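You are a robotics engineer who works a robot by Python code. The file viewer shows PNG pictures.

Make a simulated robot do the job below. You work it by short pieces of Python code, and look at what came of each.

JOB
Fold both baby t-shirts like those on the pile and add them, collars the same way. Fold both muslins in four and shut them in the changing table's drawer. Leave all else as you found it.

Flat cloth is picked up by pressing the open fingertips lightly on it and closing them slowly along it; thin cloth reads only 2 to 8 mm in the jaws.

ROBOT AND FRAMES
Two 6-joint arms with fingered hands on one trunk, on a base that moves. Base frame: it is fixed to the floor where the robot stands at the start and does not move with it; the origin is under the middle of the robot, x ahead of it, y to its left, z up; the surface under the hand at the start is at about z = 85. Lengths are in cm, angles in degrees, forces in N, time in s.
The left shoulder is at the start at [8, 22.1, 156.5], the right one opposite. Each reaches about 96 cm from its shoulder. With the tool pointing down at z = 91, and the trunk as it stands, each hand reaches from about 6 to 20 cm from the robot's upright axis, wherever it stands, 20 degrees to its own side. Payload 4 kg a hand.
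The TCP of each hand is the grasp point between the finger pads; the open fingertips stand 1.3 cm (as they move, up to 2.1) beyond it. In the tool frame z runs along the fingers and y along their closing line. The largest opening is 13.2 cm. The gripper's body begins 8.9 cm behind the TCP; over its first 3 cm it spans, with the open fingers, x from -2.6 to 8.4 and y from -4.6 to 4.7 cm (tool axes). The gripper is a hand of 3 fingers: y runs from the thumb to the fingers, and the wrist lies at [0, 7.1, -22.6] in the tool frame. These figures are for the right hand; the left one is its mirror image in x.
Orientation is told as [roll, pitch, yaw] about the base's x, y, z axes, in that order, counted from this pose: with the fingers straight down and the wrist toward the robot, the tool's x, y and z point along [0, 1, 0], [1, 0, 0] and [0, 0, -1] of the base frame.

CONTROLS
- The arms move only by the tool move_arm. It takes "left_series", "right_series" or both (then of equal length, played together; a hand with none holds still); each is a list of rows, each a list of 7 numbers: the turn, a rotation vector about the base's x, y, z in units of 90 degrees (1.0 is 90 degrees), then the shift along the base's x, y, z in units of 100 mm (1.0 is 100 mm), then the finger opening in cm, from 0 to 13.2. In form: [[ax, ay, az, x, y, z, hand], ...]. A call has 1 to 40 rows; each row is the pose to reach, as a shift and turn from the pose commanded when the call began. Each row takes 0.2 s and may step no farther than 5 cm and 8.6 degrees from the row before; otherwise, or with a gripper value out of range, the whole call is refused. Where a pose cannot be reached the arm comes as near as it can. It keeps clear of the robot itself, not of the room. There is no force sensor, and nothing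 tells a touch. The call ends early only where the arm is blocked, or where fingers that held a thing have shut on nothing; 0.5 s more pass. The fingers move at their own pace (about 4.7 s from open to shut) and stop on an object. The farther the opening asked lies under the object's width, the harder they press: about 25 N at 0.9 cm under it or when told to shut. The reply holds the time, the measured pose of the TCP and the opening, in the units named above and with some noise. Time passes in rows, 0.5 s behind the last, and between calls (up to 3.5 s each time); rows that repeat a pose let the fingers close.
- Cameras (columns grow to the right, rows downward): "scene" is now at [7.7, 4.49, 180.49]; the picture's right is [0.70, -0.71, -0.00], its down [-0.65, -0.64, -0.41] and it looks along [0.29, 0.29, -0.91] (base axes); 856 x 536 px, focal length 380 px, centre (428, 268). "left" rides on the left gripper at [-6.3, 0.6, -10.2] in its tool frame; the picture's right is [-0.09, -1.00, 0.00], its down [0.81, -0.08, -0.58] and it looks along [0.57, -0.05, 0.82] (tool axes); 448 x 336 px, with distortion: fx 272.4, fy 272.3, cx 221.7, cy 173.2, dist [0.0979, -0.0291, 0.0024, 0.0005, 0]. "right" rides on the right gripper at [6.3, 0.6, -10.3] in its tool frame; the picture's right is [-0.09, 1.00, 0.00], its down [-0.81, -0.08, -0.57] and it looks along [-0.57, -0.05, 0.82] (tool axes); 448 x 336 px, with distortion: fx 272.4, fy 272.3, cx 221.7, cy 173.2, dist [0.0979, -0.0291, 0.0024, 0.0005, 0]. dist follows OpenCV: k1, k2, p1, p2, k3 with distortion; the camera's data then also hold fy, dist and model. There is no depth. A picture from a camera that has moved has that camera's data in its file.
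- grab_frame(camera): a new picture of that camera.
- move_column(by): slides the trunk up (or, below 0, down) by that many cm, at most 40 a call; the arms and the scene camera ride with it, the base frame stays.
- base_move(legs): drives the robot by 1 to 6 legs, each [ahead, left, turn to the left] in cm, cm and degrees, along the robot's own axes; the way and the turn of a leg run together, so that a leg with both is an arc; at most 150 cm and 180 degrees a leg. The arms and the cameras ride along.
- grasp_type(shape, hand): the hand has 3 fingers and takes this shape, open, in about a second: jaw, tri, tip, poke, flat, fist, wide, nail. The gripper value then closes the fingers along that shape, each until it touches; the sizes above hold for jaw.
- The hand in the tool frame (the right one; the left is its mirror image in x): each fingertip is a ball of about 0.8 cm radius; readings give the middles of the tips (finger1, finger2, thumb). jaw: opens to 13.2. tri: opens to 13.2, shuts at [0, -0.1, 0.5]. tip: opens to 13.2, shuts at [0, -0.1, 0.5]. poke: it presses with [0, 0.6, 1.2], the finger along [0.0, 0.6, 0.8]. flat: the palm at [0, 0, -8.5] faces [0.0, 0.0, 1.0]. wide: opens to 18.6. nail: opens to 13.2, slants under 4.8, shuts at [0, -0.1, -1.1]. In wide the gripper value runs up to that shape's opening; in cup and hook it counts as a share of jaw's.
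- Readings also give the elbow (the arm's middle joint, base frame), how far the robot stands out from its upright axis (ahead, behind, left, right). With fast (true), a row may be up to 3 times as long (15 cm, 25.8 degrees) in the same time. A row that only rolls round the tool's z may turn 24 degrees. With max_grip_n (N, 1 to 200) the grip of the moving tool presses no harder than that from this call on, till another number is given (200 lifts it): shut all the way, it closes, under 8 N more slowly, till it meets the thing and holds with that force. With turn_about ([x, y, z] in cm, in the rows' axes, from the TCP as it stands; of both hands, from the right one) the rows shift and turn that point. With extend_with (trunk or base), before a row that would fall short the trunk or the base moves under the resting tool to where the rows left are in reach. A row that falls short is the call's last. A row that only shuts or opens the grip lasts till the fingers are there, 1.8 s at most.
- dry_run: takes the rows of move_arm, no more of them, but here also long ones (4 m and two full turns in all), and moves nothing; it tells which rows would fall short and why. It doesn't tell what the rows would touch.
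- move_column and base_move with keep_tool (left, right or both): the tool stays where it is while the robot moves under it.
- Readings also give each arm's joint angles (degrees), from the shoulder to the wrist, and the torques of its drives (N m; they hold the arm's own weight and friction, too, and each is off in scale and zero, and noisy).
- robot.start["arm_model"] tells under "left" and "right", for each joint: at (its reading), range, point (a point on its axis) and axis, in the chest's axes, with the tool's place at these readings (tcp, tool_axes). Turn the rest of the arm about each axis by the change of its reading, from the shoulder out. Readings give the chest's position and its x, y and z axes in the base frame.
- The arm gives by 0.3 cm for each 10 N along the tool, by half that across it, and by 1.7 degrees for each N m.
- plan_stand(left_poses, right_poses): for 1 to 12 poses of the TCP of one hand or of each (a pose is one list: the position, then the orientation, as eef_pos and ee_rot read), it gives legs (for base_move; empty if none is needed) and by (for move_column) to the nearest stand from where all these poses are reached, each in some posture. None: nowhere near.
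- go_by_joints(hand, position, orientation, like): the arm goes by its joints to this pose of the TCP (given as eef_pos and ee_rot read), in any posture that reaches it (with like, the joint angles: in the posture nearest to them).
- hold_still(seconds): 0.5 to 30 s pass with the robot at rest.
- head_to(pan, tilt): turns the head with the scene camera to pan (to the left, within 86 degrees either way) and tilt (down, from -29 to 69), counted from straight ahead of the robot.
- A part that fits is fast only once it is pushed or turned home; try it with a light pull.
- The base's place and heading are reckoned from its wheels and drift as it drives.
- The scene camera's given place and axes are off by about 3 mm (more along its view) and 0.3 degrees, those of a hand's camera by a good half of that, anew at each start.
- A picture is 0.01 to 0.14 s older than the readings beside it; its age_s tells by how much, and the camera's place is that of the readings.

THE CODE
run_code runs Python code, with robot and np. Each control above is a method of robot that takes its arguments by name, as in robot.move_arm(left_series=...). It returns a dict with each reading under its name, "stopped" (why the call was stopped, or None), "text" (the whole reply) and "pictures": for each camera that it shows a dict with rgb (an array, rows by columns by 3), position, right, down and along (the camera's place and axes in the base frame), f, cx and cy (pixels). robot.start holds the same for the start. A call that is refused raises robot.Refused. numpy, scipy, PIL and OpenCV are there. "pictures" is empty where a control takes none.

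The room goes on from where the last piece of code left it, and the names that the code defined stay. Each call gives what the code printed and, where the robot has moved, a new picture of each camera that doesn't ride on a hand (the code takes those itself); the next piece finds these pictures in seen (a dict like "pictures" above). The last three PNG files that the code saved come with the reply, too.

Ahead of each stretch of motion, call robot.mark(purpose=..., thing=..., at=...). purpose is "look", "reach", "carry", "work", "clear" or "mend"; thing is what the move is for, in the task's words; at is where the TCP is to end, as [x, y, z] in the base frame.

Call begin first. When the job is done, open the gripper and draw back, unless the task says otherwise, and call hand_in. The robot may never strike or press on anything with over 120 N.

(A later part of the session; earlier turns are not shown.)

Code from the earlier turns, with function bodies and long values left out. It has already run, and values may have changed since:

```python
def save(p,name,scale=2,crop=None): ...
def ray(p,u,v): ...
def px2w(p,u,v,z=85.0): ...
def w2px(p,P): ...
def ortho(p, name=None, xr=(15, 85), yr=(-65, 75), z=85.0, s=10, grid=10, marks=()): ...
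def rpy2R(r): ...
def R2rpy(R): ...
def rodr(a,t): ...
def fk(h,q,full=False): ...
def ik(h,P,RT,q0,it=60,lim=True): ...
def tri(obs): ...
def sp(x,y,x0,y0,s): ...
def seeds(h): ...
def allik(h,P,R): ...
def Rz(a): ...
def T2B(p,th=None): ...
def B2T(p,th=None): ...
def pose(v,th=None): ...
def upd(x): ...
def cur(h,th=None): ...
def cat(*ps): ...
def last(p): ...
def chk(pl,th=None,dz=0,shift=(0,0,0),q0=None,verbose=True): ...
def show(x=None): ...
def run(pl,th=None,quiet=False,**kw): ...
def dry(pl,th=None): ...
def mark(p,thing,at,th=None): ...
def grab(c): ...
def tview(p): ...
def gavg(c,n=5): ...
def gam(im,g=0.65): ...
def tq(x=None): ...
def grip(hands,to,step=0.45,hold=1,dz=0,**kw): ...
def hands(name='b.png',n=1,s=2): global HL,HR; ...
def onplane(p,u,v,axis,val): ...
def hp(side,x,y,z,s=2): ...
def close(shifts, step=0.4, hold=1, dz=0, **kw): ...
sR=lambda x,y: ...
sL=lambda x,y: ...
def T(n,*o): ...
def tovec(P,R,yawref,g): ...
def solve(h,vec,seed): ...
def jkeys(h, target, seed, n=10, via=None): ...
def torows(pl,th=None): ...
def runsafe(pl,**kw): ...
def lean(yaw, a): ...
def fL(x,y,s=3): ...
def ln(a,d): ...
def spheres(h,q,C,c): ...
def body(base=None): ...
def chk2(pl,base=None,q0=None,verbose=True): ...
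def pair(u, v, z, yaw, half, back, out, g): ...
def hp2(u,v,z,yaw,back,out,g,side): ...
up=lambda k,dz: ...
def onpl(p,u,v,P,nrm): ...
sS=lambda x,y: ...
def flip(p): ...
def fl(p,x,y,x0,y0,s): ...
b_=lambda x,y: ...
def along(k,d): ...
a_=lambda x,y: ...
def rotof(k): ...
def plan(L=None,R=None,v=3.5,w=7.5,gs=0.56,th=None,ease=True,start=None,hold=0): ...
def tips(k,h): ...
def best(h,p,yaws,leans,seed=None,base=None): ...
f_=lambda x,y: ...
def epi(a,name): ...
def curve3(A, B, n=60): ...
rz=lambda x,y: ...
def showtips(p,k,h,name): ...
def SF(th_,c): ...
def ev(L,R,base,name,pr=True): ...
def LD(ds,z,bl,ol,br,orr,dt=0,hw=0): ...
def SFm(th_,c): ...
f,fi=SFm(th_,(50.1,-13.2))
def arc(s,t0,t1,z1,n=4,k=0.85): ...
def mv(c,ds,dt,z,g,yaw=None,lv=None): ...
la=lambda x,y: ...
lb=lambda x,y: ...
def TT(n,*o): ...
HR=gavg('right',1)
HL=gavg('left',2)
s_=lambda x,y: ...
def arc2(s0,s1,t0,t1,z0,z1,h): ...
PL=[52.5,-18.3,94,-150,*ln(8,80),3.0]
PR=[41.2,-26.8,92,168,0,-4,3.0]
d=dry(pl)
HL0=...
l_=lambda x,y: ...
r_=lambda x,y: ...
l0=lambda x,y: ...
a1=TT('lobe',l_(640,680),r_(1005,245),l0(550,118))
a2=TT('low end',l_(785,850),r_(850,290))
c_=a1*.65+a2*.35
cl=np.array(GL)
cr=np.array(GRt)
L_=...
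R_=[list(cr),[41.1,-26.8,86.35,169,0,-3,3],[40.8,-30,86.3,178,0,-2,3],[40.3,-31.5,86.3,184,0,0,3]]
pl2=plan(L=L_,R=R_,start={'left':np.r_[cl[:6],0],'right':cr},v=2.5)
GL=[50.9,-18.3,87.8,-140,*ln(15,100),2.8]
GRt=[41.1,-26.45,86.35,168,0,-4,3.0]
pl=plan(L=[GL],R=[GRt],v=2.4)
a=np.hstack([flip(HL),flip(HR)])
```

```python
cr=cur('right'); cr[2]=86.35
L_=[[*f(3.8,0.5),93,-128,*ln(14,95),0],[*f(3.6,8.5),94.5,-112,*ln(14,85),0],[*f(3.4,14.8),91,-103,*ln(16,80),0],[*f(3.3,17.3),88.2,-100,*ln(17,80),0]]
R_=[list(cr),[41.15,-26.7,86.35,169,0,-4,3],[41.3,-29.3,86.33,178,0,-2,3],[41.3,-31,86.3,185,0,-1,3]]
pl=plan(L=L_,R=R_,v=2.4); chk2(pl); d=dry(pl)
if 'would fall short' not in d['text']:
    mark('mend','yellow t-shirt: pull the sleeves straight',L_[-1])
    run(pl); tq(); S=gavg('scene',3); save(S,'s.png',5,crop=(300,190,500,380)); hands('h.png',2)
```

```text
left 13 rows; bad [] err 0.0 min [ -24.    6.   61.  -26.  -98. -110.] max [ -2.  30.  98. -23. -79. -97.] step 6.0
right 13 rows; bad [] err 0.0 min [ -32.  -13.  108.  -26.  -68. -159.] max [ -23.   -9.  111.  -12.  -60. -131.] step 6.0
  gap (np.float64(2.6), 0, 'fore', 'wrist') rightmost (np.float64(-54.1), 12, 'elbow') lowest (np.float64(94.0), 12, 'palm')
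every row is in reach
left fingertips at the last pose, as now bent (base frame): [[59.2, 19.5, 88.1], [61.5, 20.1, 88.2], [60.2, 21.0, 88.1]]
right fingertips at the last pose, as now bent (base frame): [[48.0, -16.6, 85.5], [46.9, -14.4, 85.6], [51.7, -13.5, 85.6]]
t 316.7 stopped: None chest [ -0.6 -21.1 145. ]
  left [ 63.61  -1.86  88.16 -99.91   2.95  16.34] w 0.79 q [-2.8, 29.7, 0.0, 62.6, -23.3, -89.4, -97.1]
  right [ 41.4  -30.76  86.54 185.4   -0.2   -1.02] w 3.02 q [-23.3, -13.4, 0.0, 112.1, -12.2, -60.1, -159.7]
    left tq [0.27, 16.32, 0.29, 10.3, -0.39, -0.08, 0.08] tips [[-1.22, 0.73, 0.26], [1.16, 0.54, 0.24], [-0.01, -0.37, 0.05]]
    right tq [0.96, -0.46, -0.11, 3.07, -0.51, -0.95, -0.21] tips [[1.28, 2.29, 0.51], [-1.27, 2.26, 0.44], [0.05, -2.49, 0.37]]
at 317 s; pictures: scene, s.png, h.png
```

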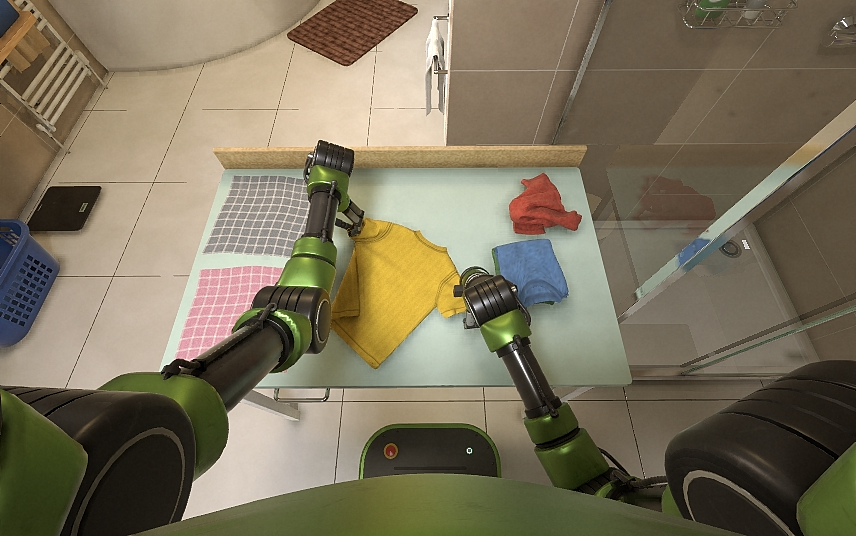

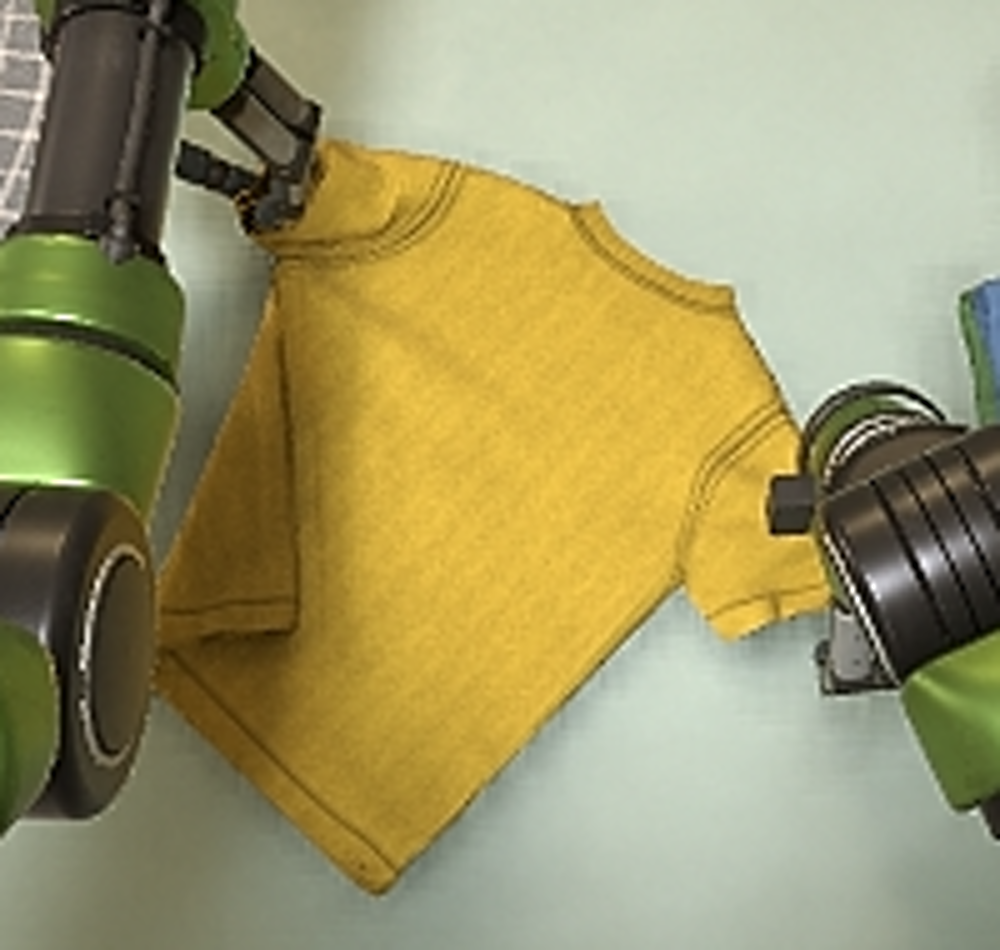

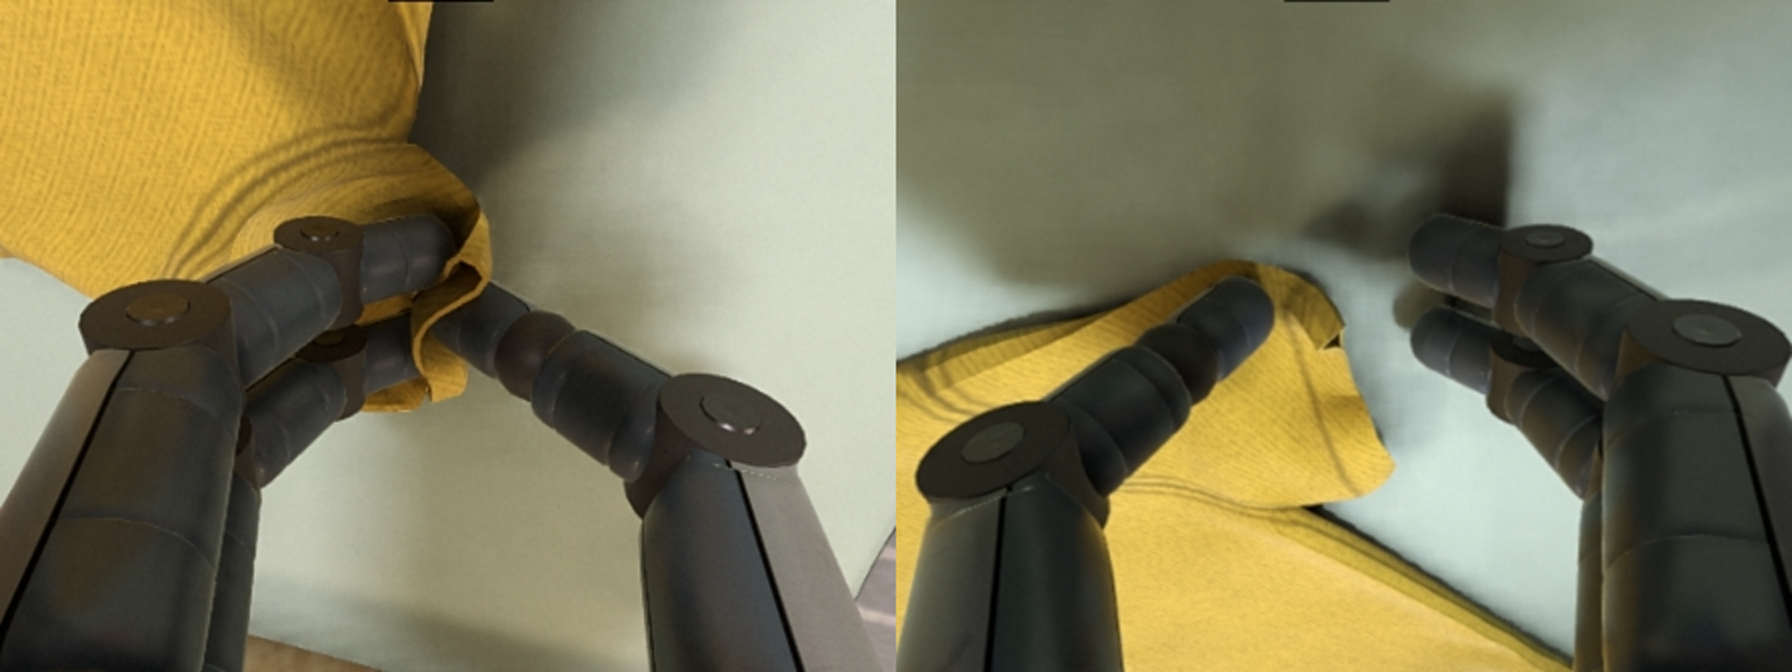

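```python
s_=lambda x,y:(S,*sp(x,y,300,190,5))
for n,p,z in [('collarA',(598,202),85.5),('collarB',(734,288),85.5),('shA',(462,165),86),('shB',(783,408),85.5),('pitA',(275,258),86.5),('pitB',(682,580),85.6),('hemB',(380,895),85.8),('hemfoldA',(155,670),85.8),('cornerA',(297,632),86.5),('cuffBlow',(725,640),85.6)]: print(n,fi(px2w(*s_(*p),z)))
for p in [(1395,465),(1340,350),(1345,322),(1250,262),(1310,505)]: print(p,fi(hp('r',*p,85.5)),hp('r',*p,85.5))
print(fi(cur('left')),fi(cur('right')))
```

```text
collarA [15.2  4.6]
collarB [15.5 -4.2]
shA [12.2 11.5]
shB [ 11.6 -10.4]
pitA [ 1.6 14.8]
pitB [  1.2 -12.2]
hemB [-18.8 -11.2]
hemfoldA [-17.8   3.9]
cornerA [-12.4  -0.2]
cuffBlow [  0.1 -15.6]
(1395, 465) [ -0.6 -15.5] [ 39.8 -24.8  85.5]
(1340, 350) [  3.3 -17.7] [ 41.4 -29.   85.5]
(1345, 322) [  3.8 -18.5] [ 41.3 -29.9  85.5]
(1250, 262) [  6.5 -18.3] [ 43.5 -31.5  85.5]
(1310, 505) [  0.2 -12.4] [ 42.4 -22.9  85.5]
[ 3.2 17.3] [  4.5 -19.1]
at 317 s; pictures: none, as the robot has not moved
```

```python
L_=[[*f(3.3,14.2),91.3,-104,*ln(14,80),0],[*f(3.3,8),94,-118,*ln(11,85),0],[*f(3.2,1.5),92,-138,*ln(9,95),0],[*f(3.1,-1.7),88,-148,*ln(8,110),0]]
pl=plan(L=L_,v=2.6); chk2(pl); d=dry(pl)
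if 'would fall short' not in d['text']:
    mark('work','yellow t-shirt: fold the left side in',L_[-1])
    run(pl); S=gavg('scene',3); save(S,'s.png',5,crop=(300,190,500,380)); hands('h.png',2)
```

```text
left 11 rows; bad [] err 0.0 min [ -25.    5.   65.  -29.  -96. -118.] max [ -4.  29.  97. -24. -74. -98.] step 7.0
  gap (np.float64(4.4), 10, 'wrist', 'wrist') rightmost (np.float64(-54.2), 0, 'elbow') lowest (np.float64(94.3), 0, 'palm')
every row is in reach
left fingertips at the last pose, as now bent (base frame): [[52.6, 2.7, 87.6], [54.6, 1.3, 87.9], [54.2, 2.9, 88.0]]
t 320.2 stopped: None chest [ -0.7 -21.2 145. ]
  left [  51.47  -16.52   88.07 -147.95   -2.51    7.98] w 0.76 q [-25.5, 4.7, 0.0, 96.1, -28.7, -74.6, -118.0]
  right [ 41.46 -30.82  86.54 185.3   -0.21  -1.02] w 2.95 q [-23.2, -13.2, 0.0, 112.0, -12.2, -60.1, -159.7]
at 321 s; pictures: scene, s.png, h.png
```

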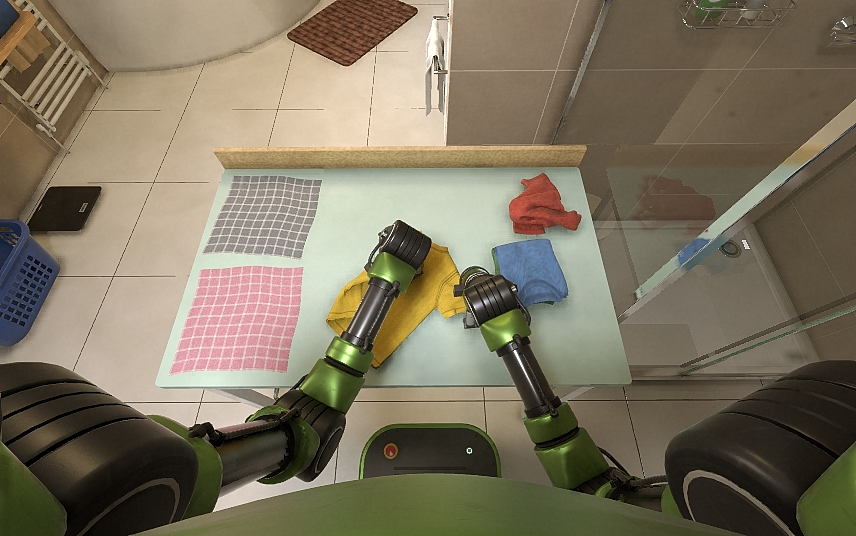

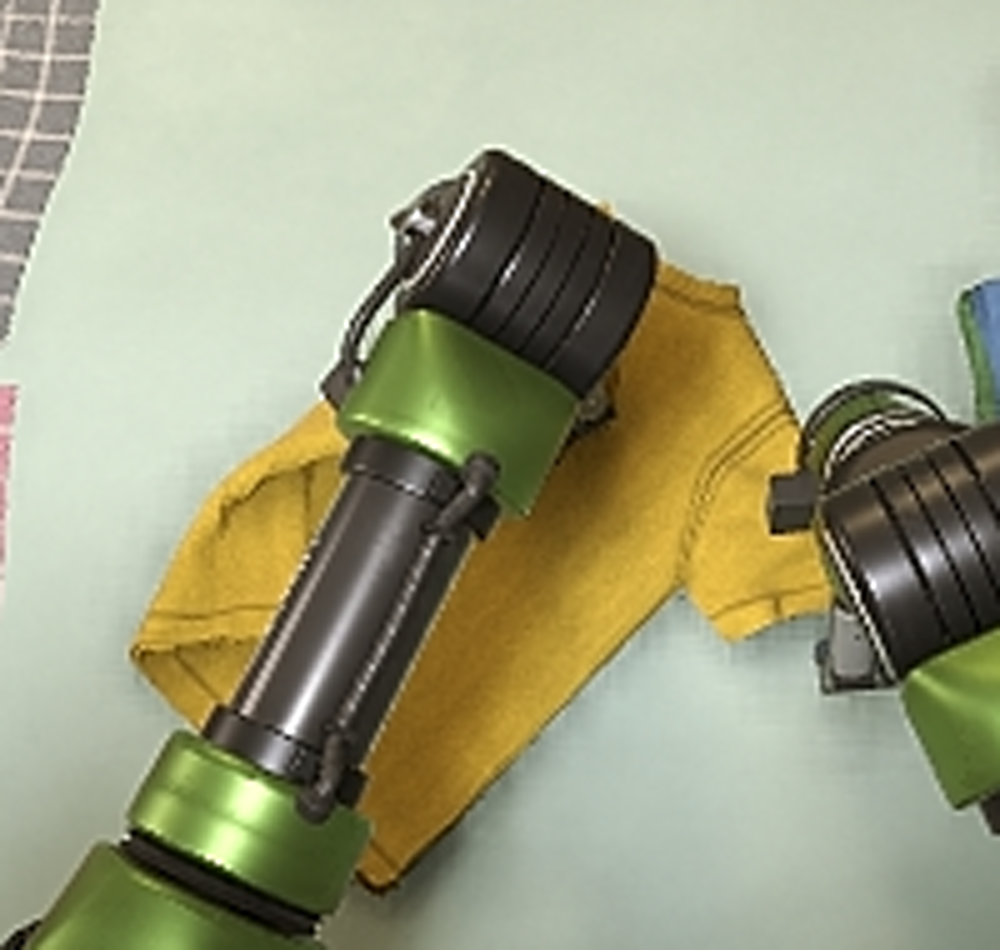

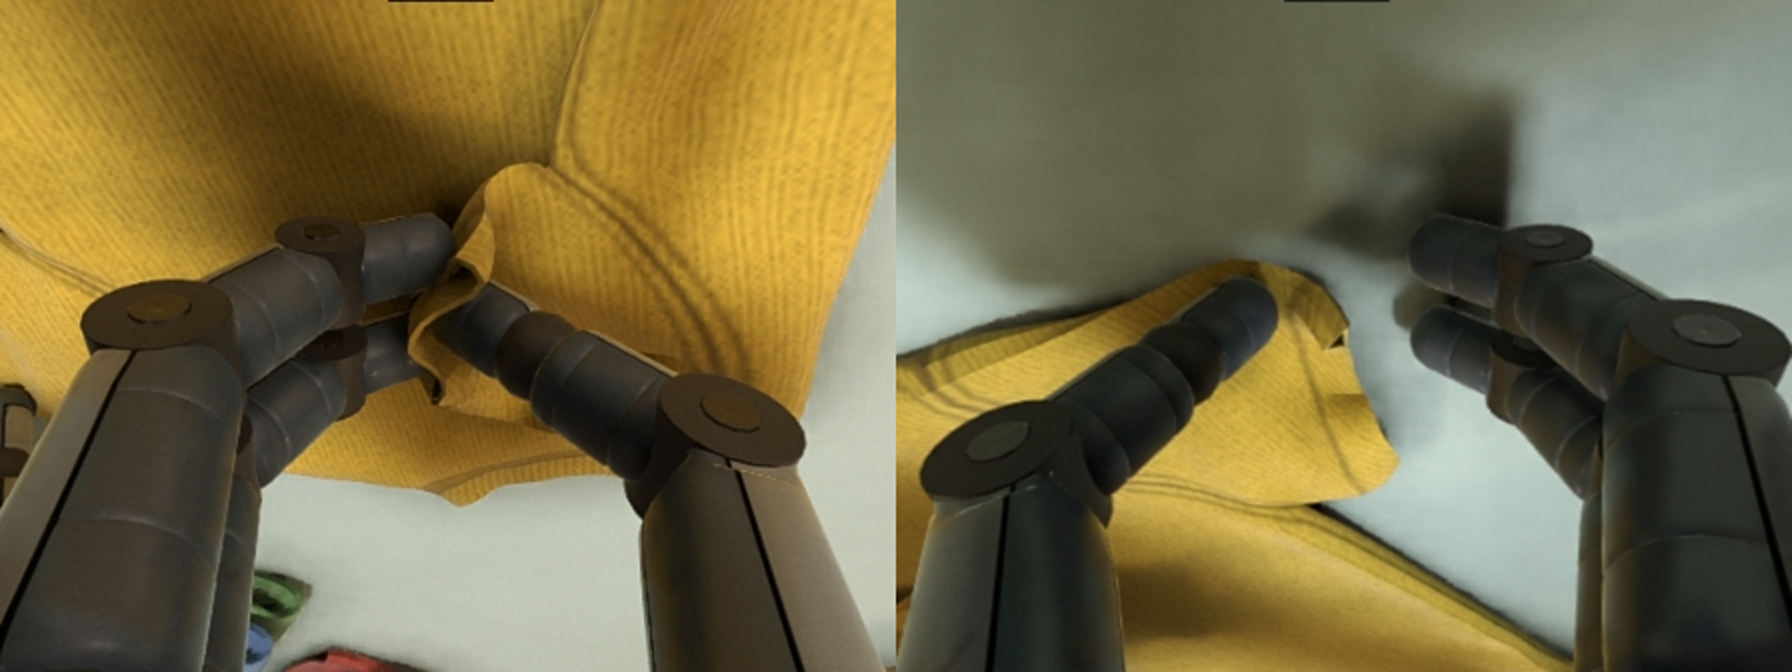

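```python
for p in [(895,135),(830,310),(805,400),(552,165),(600,0)]: print(p,fi(hp('l',*p,86)))
cl=cur('left')
mark('clear','yellow t-shirt left sleeve',[41,-4,94])
pl=plan(L=[mv(cl,0,-0.5,87.7,1.2),mv(cl,-0.3,-2.6,87.7,2.4),mv(cl,-0.6,-4.6,88.2,2.6),mv(cl,-1.2,-5.2,91,2.6)],v=1.6,gs=0.55,ease=False)
pl=cat(pl,plan(L=[[*f(-5,-3),95,-140,0,10,2.8],[*f(-12.5,1),94.5,-125,0,8,3]],start=last(pl))); chk2(pl); d=dry(pl)
```

```text
(895, 135) [2.1 7.5]
(830, 310) [6.6 7.3]
(805, 400) [9.9 7.3]
(552, 165) [1.2 1. ]
(600, 0) [-1.6  2.1]
left 15 rows; bad [] err 0.0 min [ -32.   -9.   95.  -31.  -96. -120.] max [ -14.    5.  122.  -26.  -74. -113.] step 5.0
  gap (np.float64(-0.3), 6, 'wrist', 'wrist') rightmost (np.float64(-54.2), 0, 'elbow') lowest (np.float64(94.4), 14, 'palm')
every row is in reach
left fingertips at the last pose, as now bent (base frame): [[38.7, 9.8, 94.1], [41.0, 9.3, 94.3], [40.1, 10.6, 94.4]]
at 321 s; pictures: scene
```

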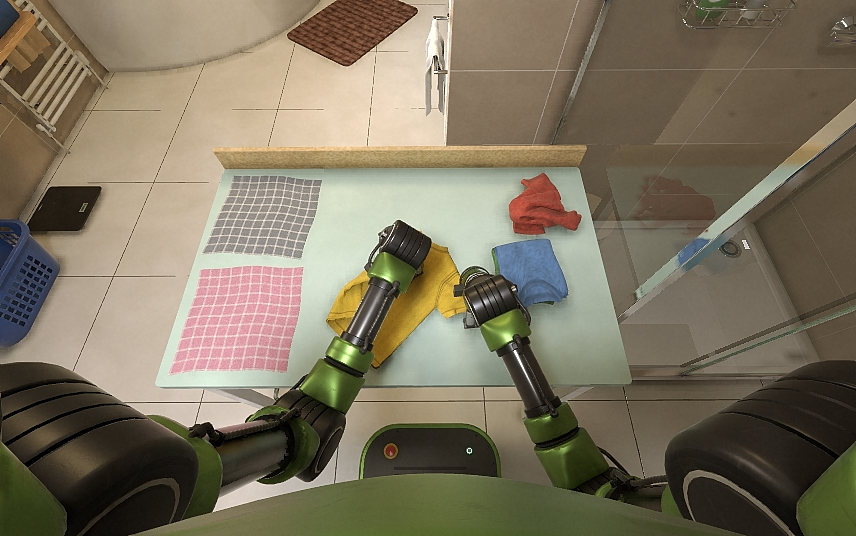

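```python
lv=ln(15,115)
pl=plan(L=[mv(cl,0,-0.5,87.7,1.2),mv(cl,-0.3,-2.6,87.7,2.4,lv=ln(11,115)),mv(cl,-0.6,-4.6,88.2,2.6,lv=lv),mv(cl,-1.2,-5.2,91,2.6,lv=lv)],v=1.6,gs=0.55,ease=False)
pl=cat(pl,plan(L=[[*f(-5,-2),95,-140,-3,14,2.8],[*f(-12.5,1),94.5,-125,0,8,3]],start=last(pl))); chk2(pl)
run(pl); S=gavg('scene',3); save(S,'s.png',5,crop=(300,190,500,380)); HL=gavg('left',3); save(flip(HL),'l.png',3)
```

```text
left 15 rows; bad [] err 0.0 min [ -30.   -9.   95.  -30.  -96. -120.] max [ -14.    5.  122.  -23.  -72. -111.] step 5.0
  gap (np.float64(0.5), 6, 'wrist', 'wrist') rightmost (np.float64(-54.2), 0, 'elbow') lowest (np.float64(94.4), 14, 'palm')
t 325.2 stopped: None chest [ -0.7 -21.1 145. ]
  left [  41.05   -4.52   94.4  -125.26    0.14    7.62] w 2.88 q [-15.0, -9.0, 0.0, 122.6, -30.3, -96.1, -116.4]
  right [ 41.46 -30.82  86.54 185.3   -0.22  -0.92] w 2.95 q [-23.2, -13.2, 0.0, 111.9, -12.2, -60.1, -159.7]
at 325 s; pictures: scene, s.png, l.png
```

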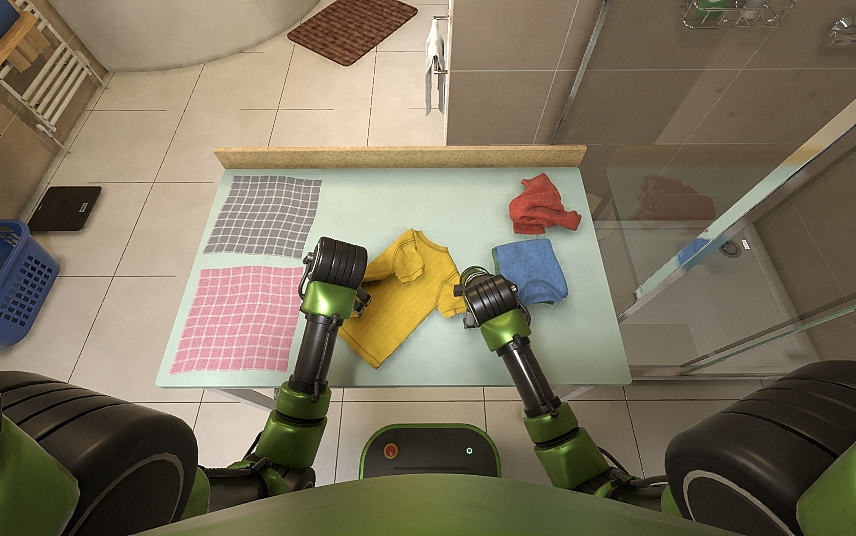

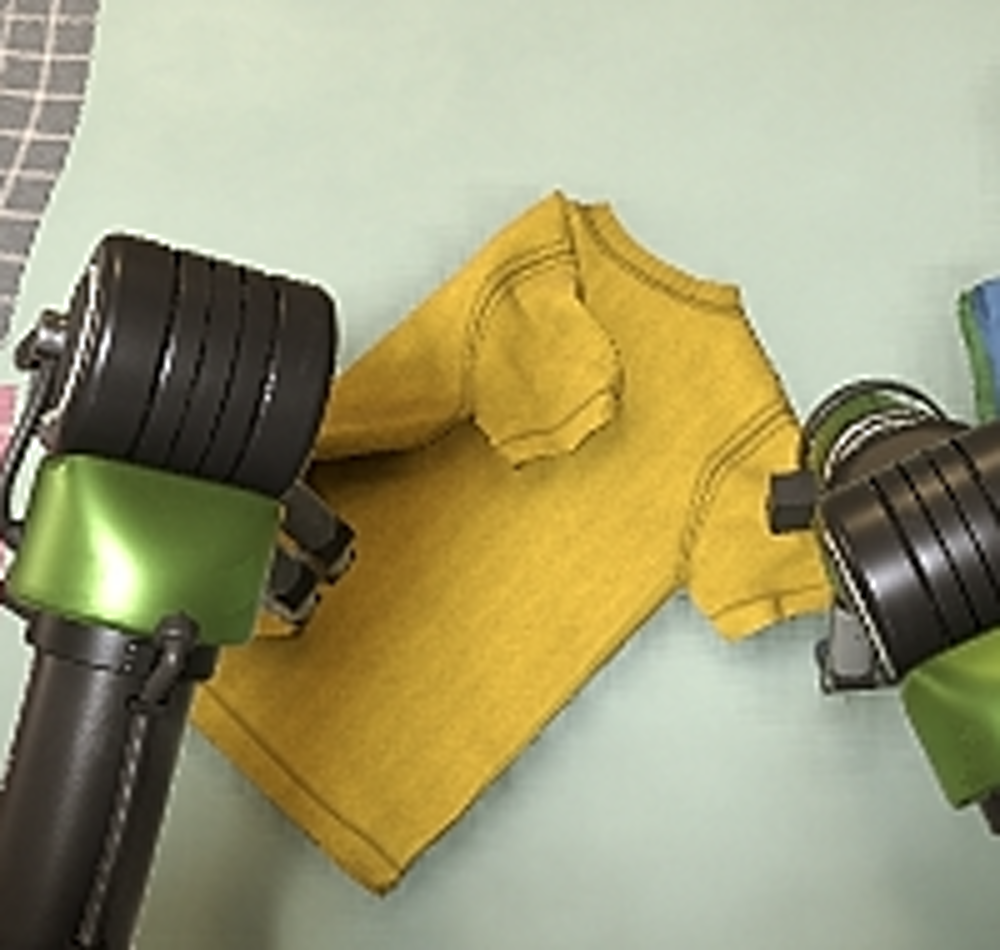

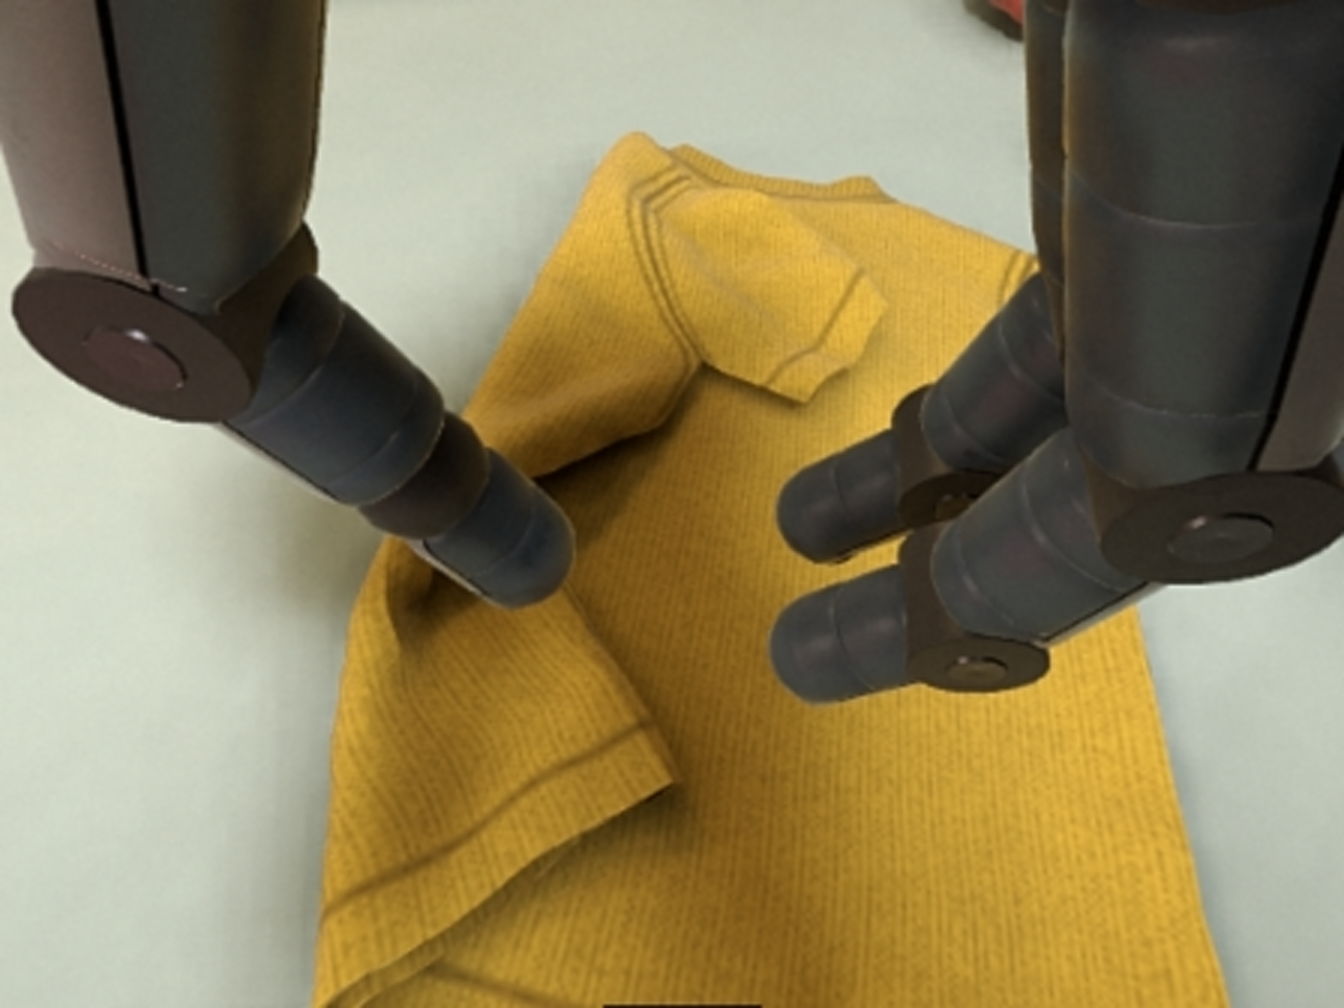

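```python
S=gavg('scene',8); l_=lambda x,y:fl(HL,x,y,0,0,3)
save(S,'s.png',14,crop=(325,270,395,335))
s_=lambda x,y:(S,*sp(x,y,300,190,5))
TT('corner',l_(680,783),s_(297,632))
for p in [(680,783),(570,592),(480,895),(320,1000),(400,640),(385,545),(700,362)]: print(p,[fi(px2w(*l_(*p),z)).tolist() for z in (86,87,88)],px2w(*l_(*p),86.3).round(1))
HLa=HL
```

```text
corner [40.3 -5.3 85.8] st [-12.6  -0.1] 5.1
(680, 783) [[-13.0, -0.2], [-13.4, -0.2], [-13.7, -0.1]] [39.8 -5.  86.3]
(570, 592) [[-8.8, 3.3], [-9.4, 3.2], [-10.0, 3.1]] [45.2 -4.9 86.3]
(480, 895) [[-15.9, 3.3], [-16.1, 3.2], [-16.3, 3.1]] [39.9 -0.5 86.3]
(320, 1000) [[-18.0, 5.5], [-18.1, 5.3], [-18.2, 5.0]] [39.7  2.5 86.3]
(400, 640) [[-11.0, 6.9], [-11.5, 6.5], [-12.0, 6.2]] [45.8 -0.9 86.3]
(385, 545) [[-8.5, 8.2], [-9.1, 7.8], [-9.8, 7.4]] [48.5 -1.4 86.3]
(700, 362) [[0.7, 1.3], [-0.4, 1.3], [-1.6, 1.3]] [ 51.2 -12.4  86.3]
at 325 s; pictures: s.png
```

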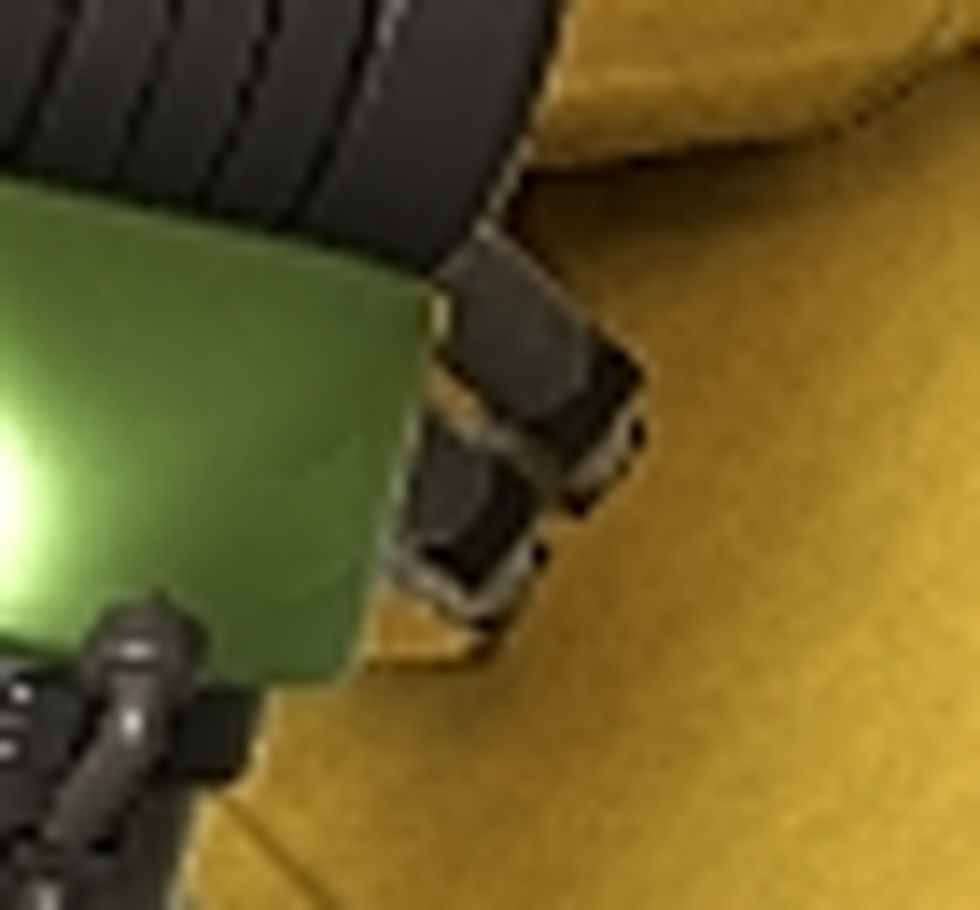

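```python
def byth(P,z,yaw,l,g):   # pose with the thumb tip's middle at P,z
    k=[P[0],P[1],z,yaw,*lean(yaw,l),g]; Pp,R=pose(k); t=B2T(R@np.array([0,-(g/2+.85),.38])); return [P[0]-t[0],P[1]-t[1],z-t[2]]+k[3:]
k0=byth(f(-12.5,2.0),86.27,-125,12,2.6); k1=byth(f(-16.7,2.6),86.27,-148,12,2.6)
mark('work','yellow t-shirt: smooth the hem corner',k1)
pl=plan(L=[k0],v=2.6); pl=cat(pl,plan(L=[k1],start=last(pl),v=1.0,w=5)); chk2(pl)
run(pl); tq(); HL=gavg('left',2); save(flip(HL),'l.png',3); S=gavg('scene',3); save(S,'s.png',5,crop=(300,190,500,380))
```

```text
left 11 rows; bad [] err 0.0 min [ -14.  -15.  109.  -29.  -95. -141.] max [  -7.   -7.  120.  -17.  -79. -114.] step 5.0
  gap (np.float64(10.8), 3, 'wrist', 'wrist') rightmost (np.float64(-54.1), 10, 'elbow') lowest (np.float64(94.3), 0, 'palm')
t 327.8 stopped: None chest [ -0.8 -21.2 145. ]
  left [  37.14   -1.71   87.21 -147.75    9.72    6.71] w 2.66 q [-7.1, -15.5, 0.0, 116.6, -17.6, -78.9, -140.1]
  right [ 41.45 -30.82  86.55 185.3   -0.22  -0.92] w 2.92 q [-23.2, -13.2, 0.0, 111.9, -12.2, -60.1, -159.7]
    left tq [0.84, 2.67, 0.41, 8.72, -0.42, 0.07, 0.01] tips [[-1.24, 2.06, 0.49], [1.19, 2.1, 0.48], [-0.01, -2.35, 0.44]]
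    right tq [1.05, -1.3, -0.72, 3.0, -0.22, -1.24, -0.05] tips [[1.28, 2.29, 0.51], [-1.27, 2.26, 0.44], [0.01, -2.44, 0.38]]
at 328 s; pictures: scene, l.png, s.png
```

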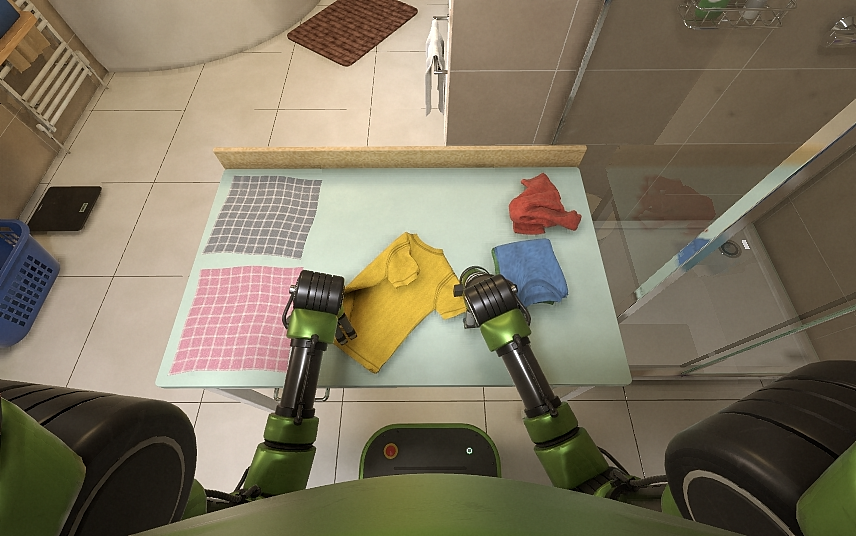

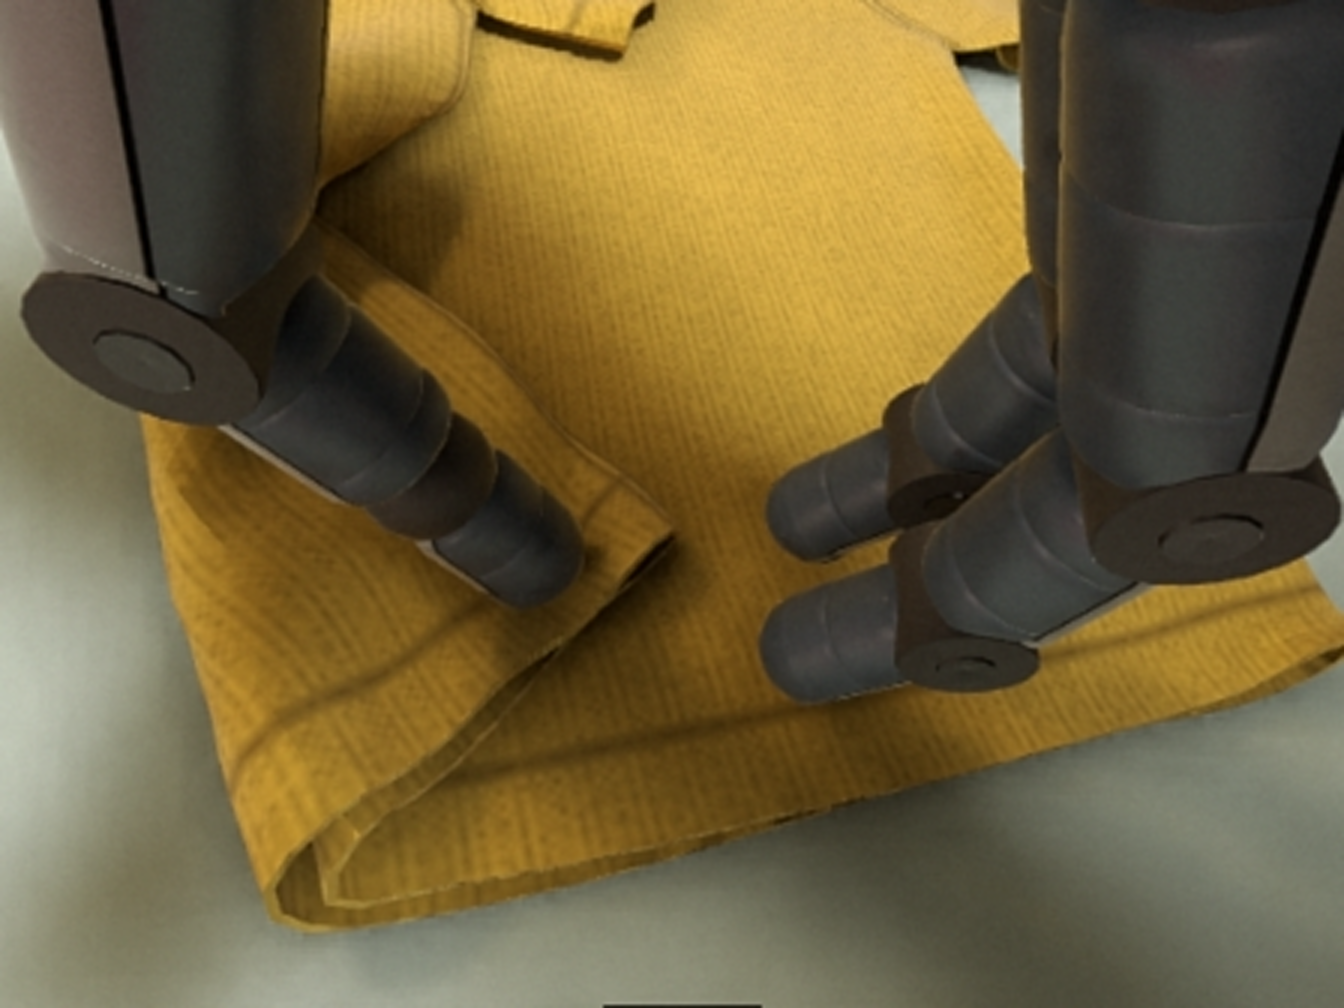

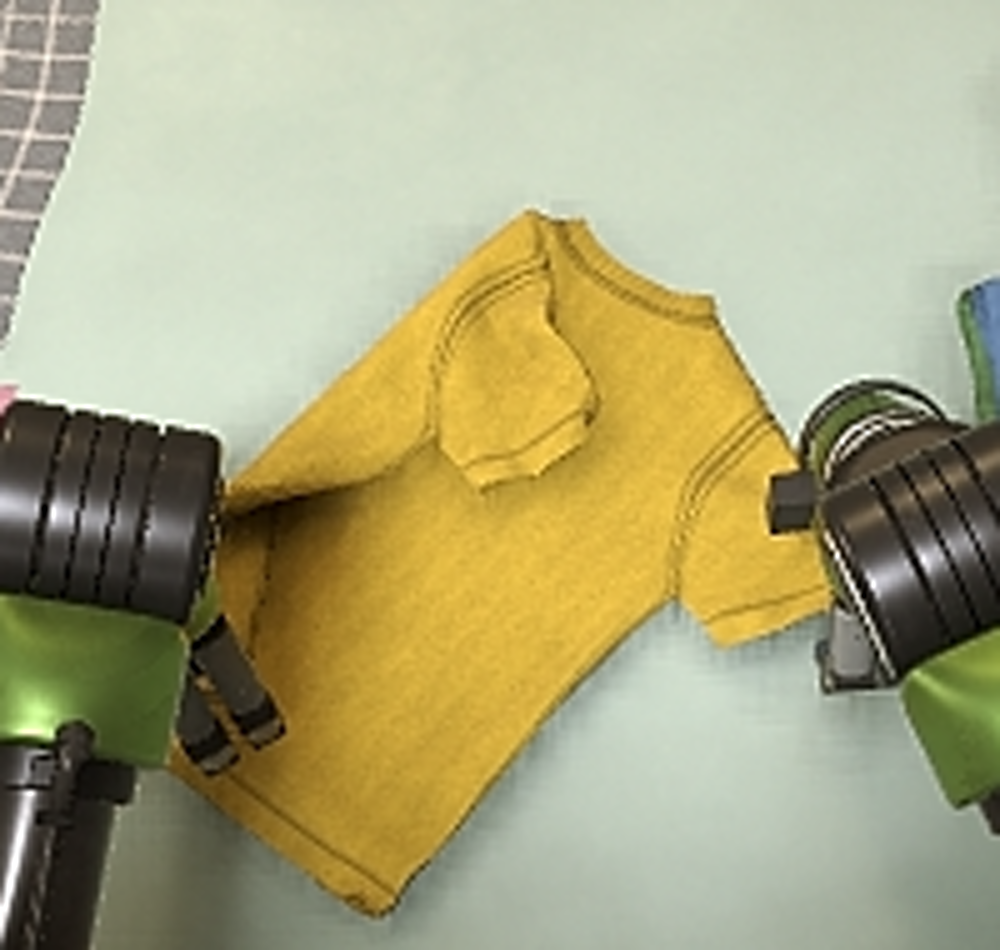

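```python
l_=lambda x,y:fl(HL,x,y,0,0,3); s_=lambda x,y:(S,*sp(x,y,300,190,5))
P={n:px2w(*s_(*p),z)[:2] for n,p,z in [('cA',(583,220),85.5),('cB',(713,298),85.5),('pitB',(677,597),85.6),('hemB',(385,915),85.8),('shfA',(532,212),86),('fA',(330,395),86),('cuffA',(485,490),86),('pitA',(437,440),86)]}
P['hemfA']=px2w(*l_(290,925),85.8)[:2]; P['corner']=px2w(*l_(675,535),86.2)[:2]; P['hemmid']=px2w(*l_(900,785),85.4)[:2]
for n in P: print(n,P[n].round(1),fi(P[n]))
c=cur('left'); print(fi(tips(c,'left')[2]))
```

```text
cA [ 63.6 -18.6] [13.8  4.5]
cB [ 58.8 -25.3] [14.4 -3.8]
pitB [ 42.3 -23.2] [  0.3 -12.6]
hemB [ 27.5 -10.2] [-19.3 -12.1]
shfA [ 63.8 -15.9] [12.3  6.6]
fA [53.  -6.1] [-2.3  7.4]
cuffA [ 47.8 -13.9] [-1.3 -2.1]
pitA [ 50.5 -11.5] [-0.8  1.6]
hemfA [37.5  4.7] [-21.1   5.8]
corner [37.4 -2.3] [-16.8   0.3]
hemmid [32.3 -1.8] [-21.   -2.5]
[-16.7   2.5]
at 328 s; pictures: none, as the robot has not moved
```

```python
cr=cur('right'); a_=f(-3.5,-5.3)
AN=byth(a_,85.9,165,8,2.4); AN[5]-=9
AN=[AN[0],AN[1]+0.1,AN[2]]+AN[3:]
print(tips(AN,'right'))
pl=plan(R=[up(list(cr),2.5),[42,-23,90,175,3,-8,2.6],up(AN,2.2),AN],v=3); chk2(pl)
k1=byth(f(-19.7,4.3),86.25,-165,12,2.6)
pl2=plan(L=[k1],R=[AN],start={'left':cur('left'),'right':np.array(AN)},v=0.9,w=5); chk2(pl2)
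mark('work','yellow t-shirt: smooth the hem corner',k1)
run(pl,quiet=True); run({'left':pl2['left']}); tq(); HL=gavg('left',2); save(flip(HL),'l.png',3); HR=gavg('right',2); save(flip(HR),'r.png',3)
```

```text
[[ 39.8 -15.   86.3]
 [ 40.5 -12.7  86.6]
 [ 44.  -14.9  85.8]]
right 9 rows; bad [] err 0.0 min [ -40.  -12.   94.  -20.  -79. -160.] max [ -23.    5.  115.  -12.  -63. -121.] step 7.0
  gap (np.float64(-0.3), 7, 'wrist', 'wrist') rightmost (np.float64(-54.0), 0, 'elbow') lowest (np.float64(93.9), 8, 'palm')
left 7 rows; bad [] err 0.0 min [  -6.  -18.  116.  -16.  -78. -167.] max [   2.  -15.  118.   -6.  -73. -143.] step 5.0
right 7 rows; bad [] err 0.0 min [ -40.    5.   94.  -20.  -76. -121.] max [ -40.    5.   94.  -20.  -76. -121.] step 0.0
  gap (np.float64(0.3), 0, 'wrist', 'wrist') rightmost (np.float64(-49.3), 6, 'upper') lowest (np.float64(93.9), 0, 'palm')
t 332.1 stopped: None chest [ -0.9 -21.2 145. ]
  left [  35.57    2.13   87.16 -165.22   11.56    2.85] w 2.74 q [1.8, -18.3, 0.0, 118.7, -6.7, -73.2, -166.3]
  right [ 41.95 -14.54  86.86 164.98   7.78 -11.3 ] w 2.41 q [-40.2, 4.0, 0.0, 95.9, -19.8, -76.5, -121.3]
    left tq [2.01, 1.92, 0.56, 9.26, -0.41, 0.23, 0.02] tips [[-1.24, 2.06, 0.49], [1.19, 2.1, 0.48], [0.0, -2.3, 0.43]]
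    right tq [-0.65, 3.57, -0.02, 2.07, 0.02, 0.15, -0.01] tips [[1.18, 2.14, 0.5], [-1.21, 2.03, 0.43], [0.04, -1.98, 0.44]]
at 332 s; pictures: scene, l.png, r.png
```

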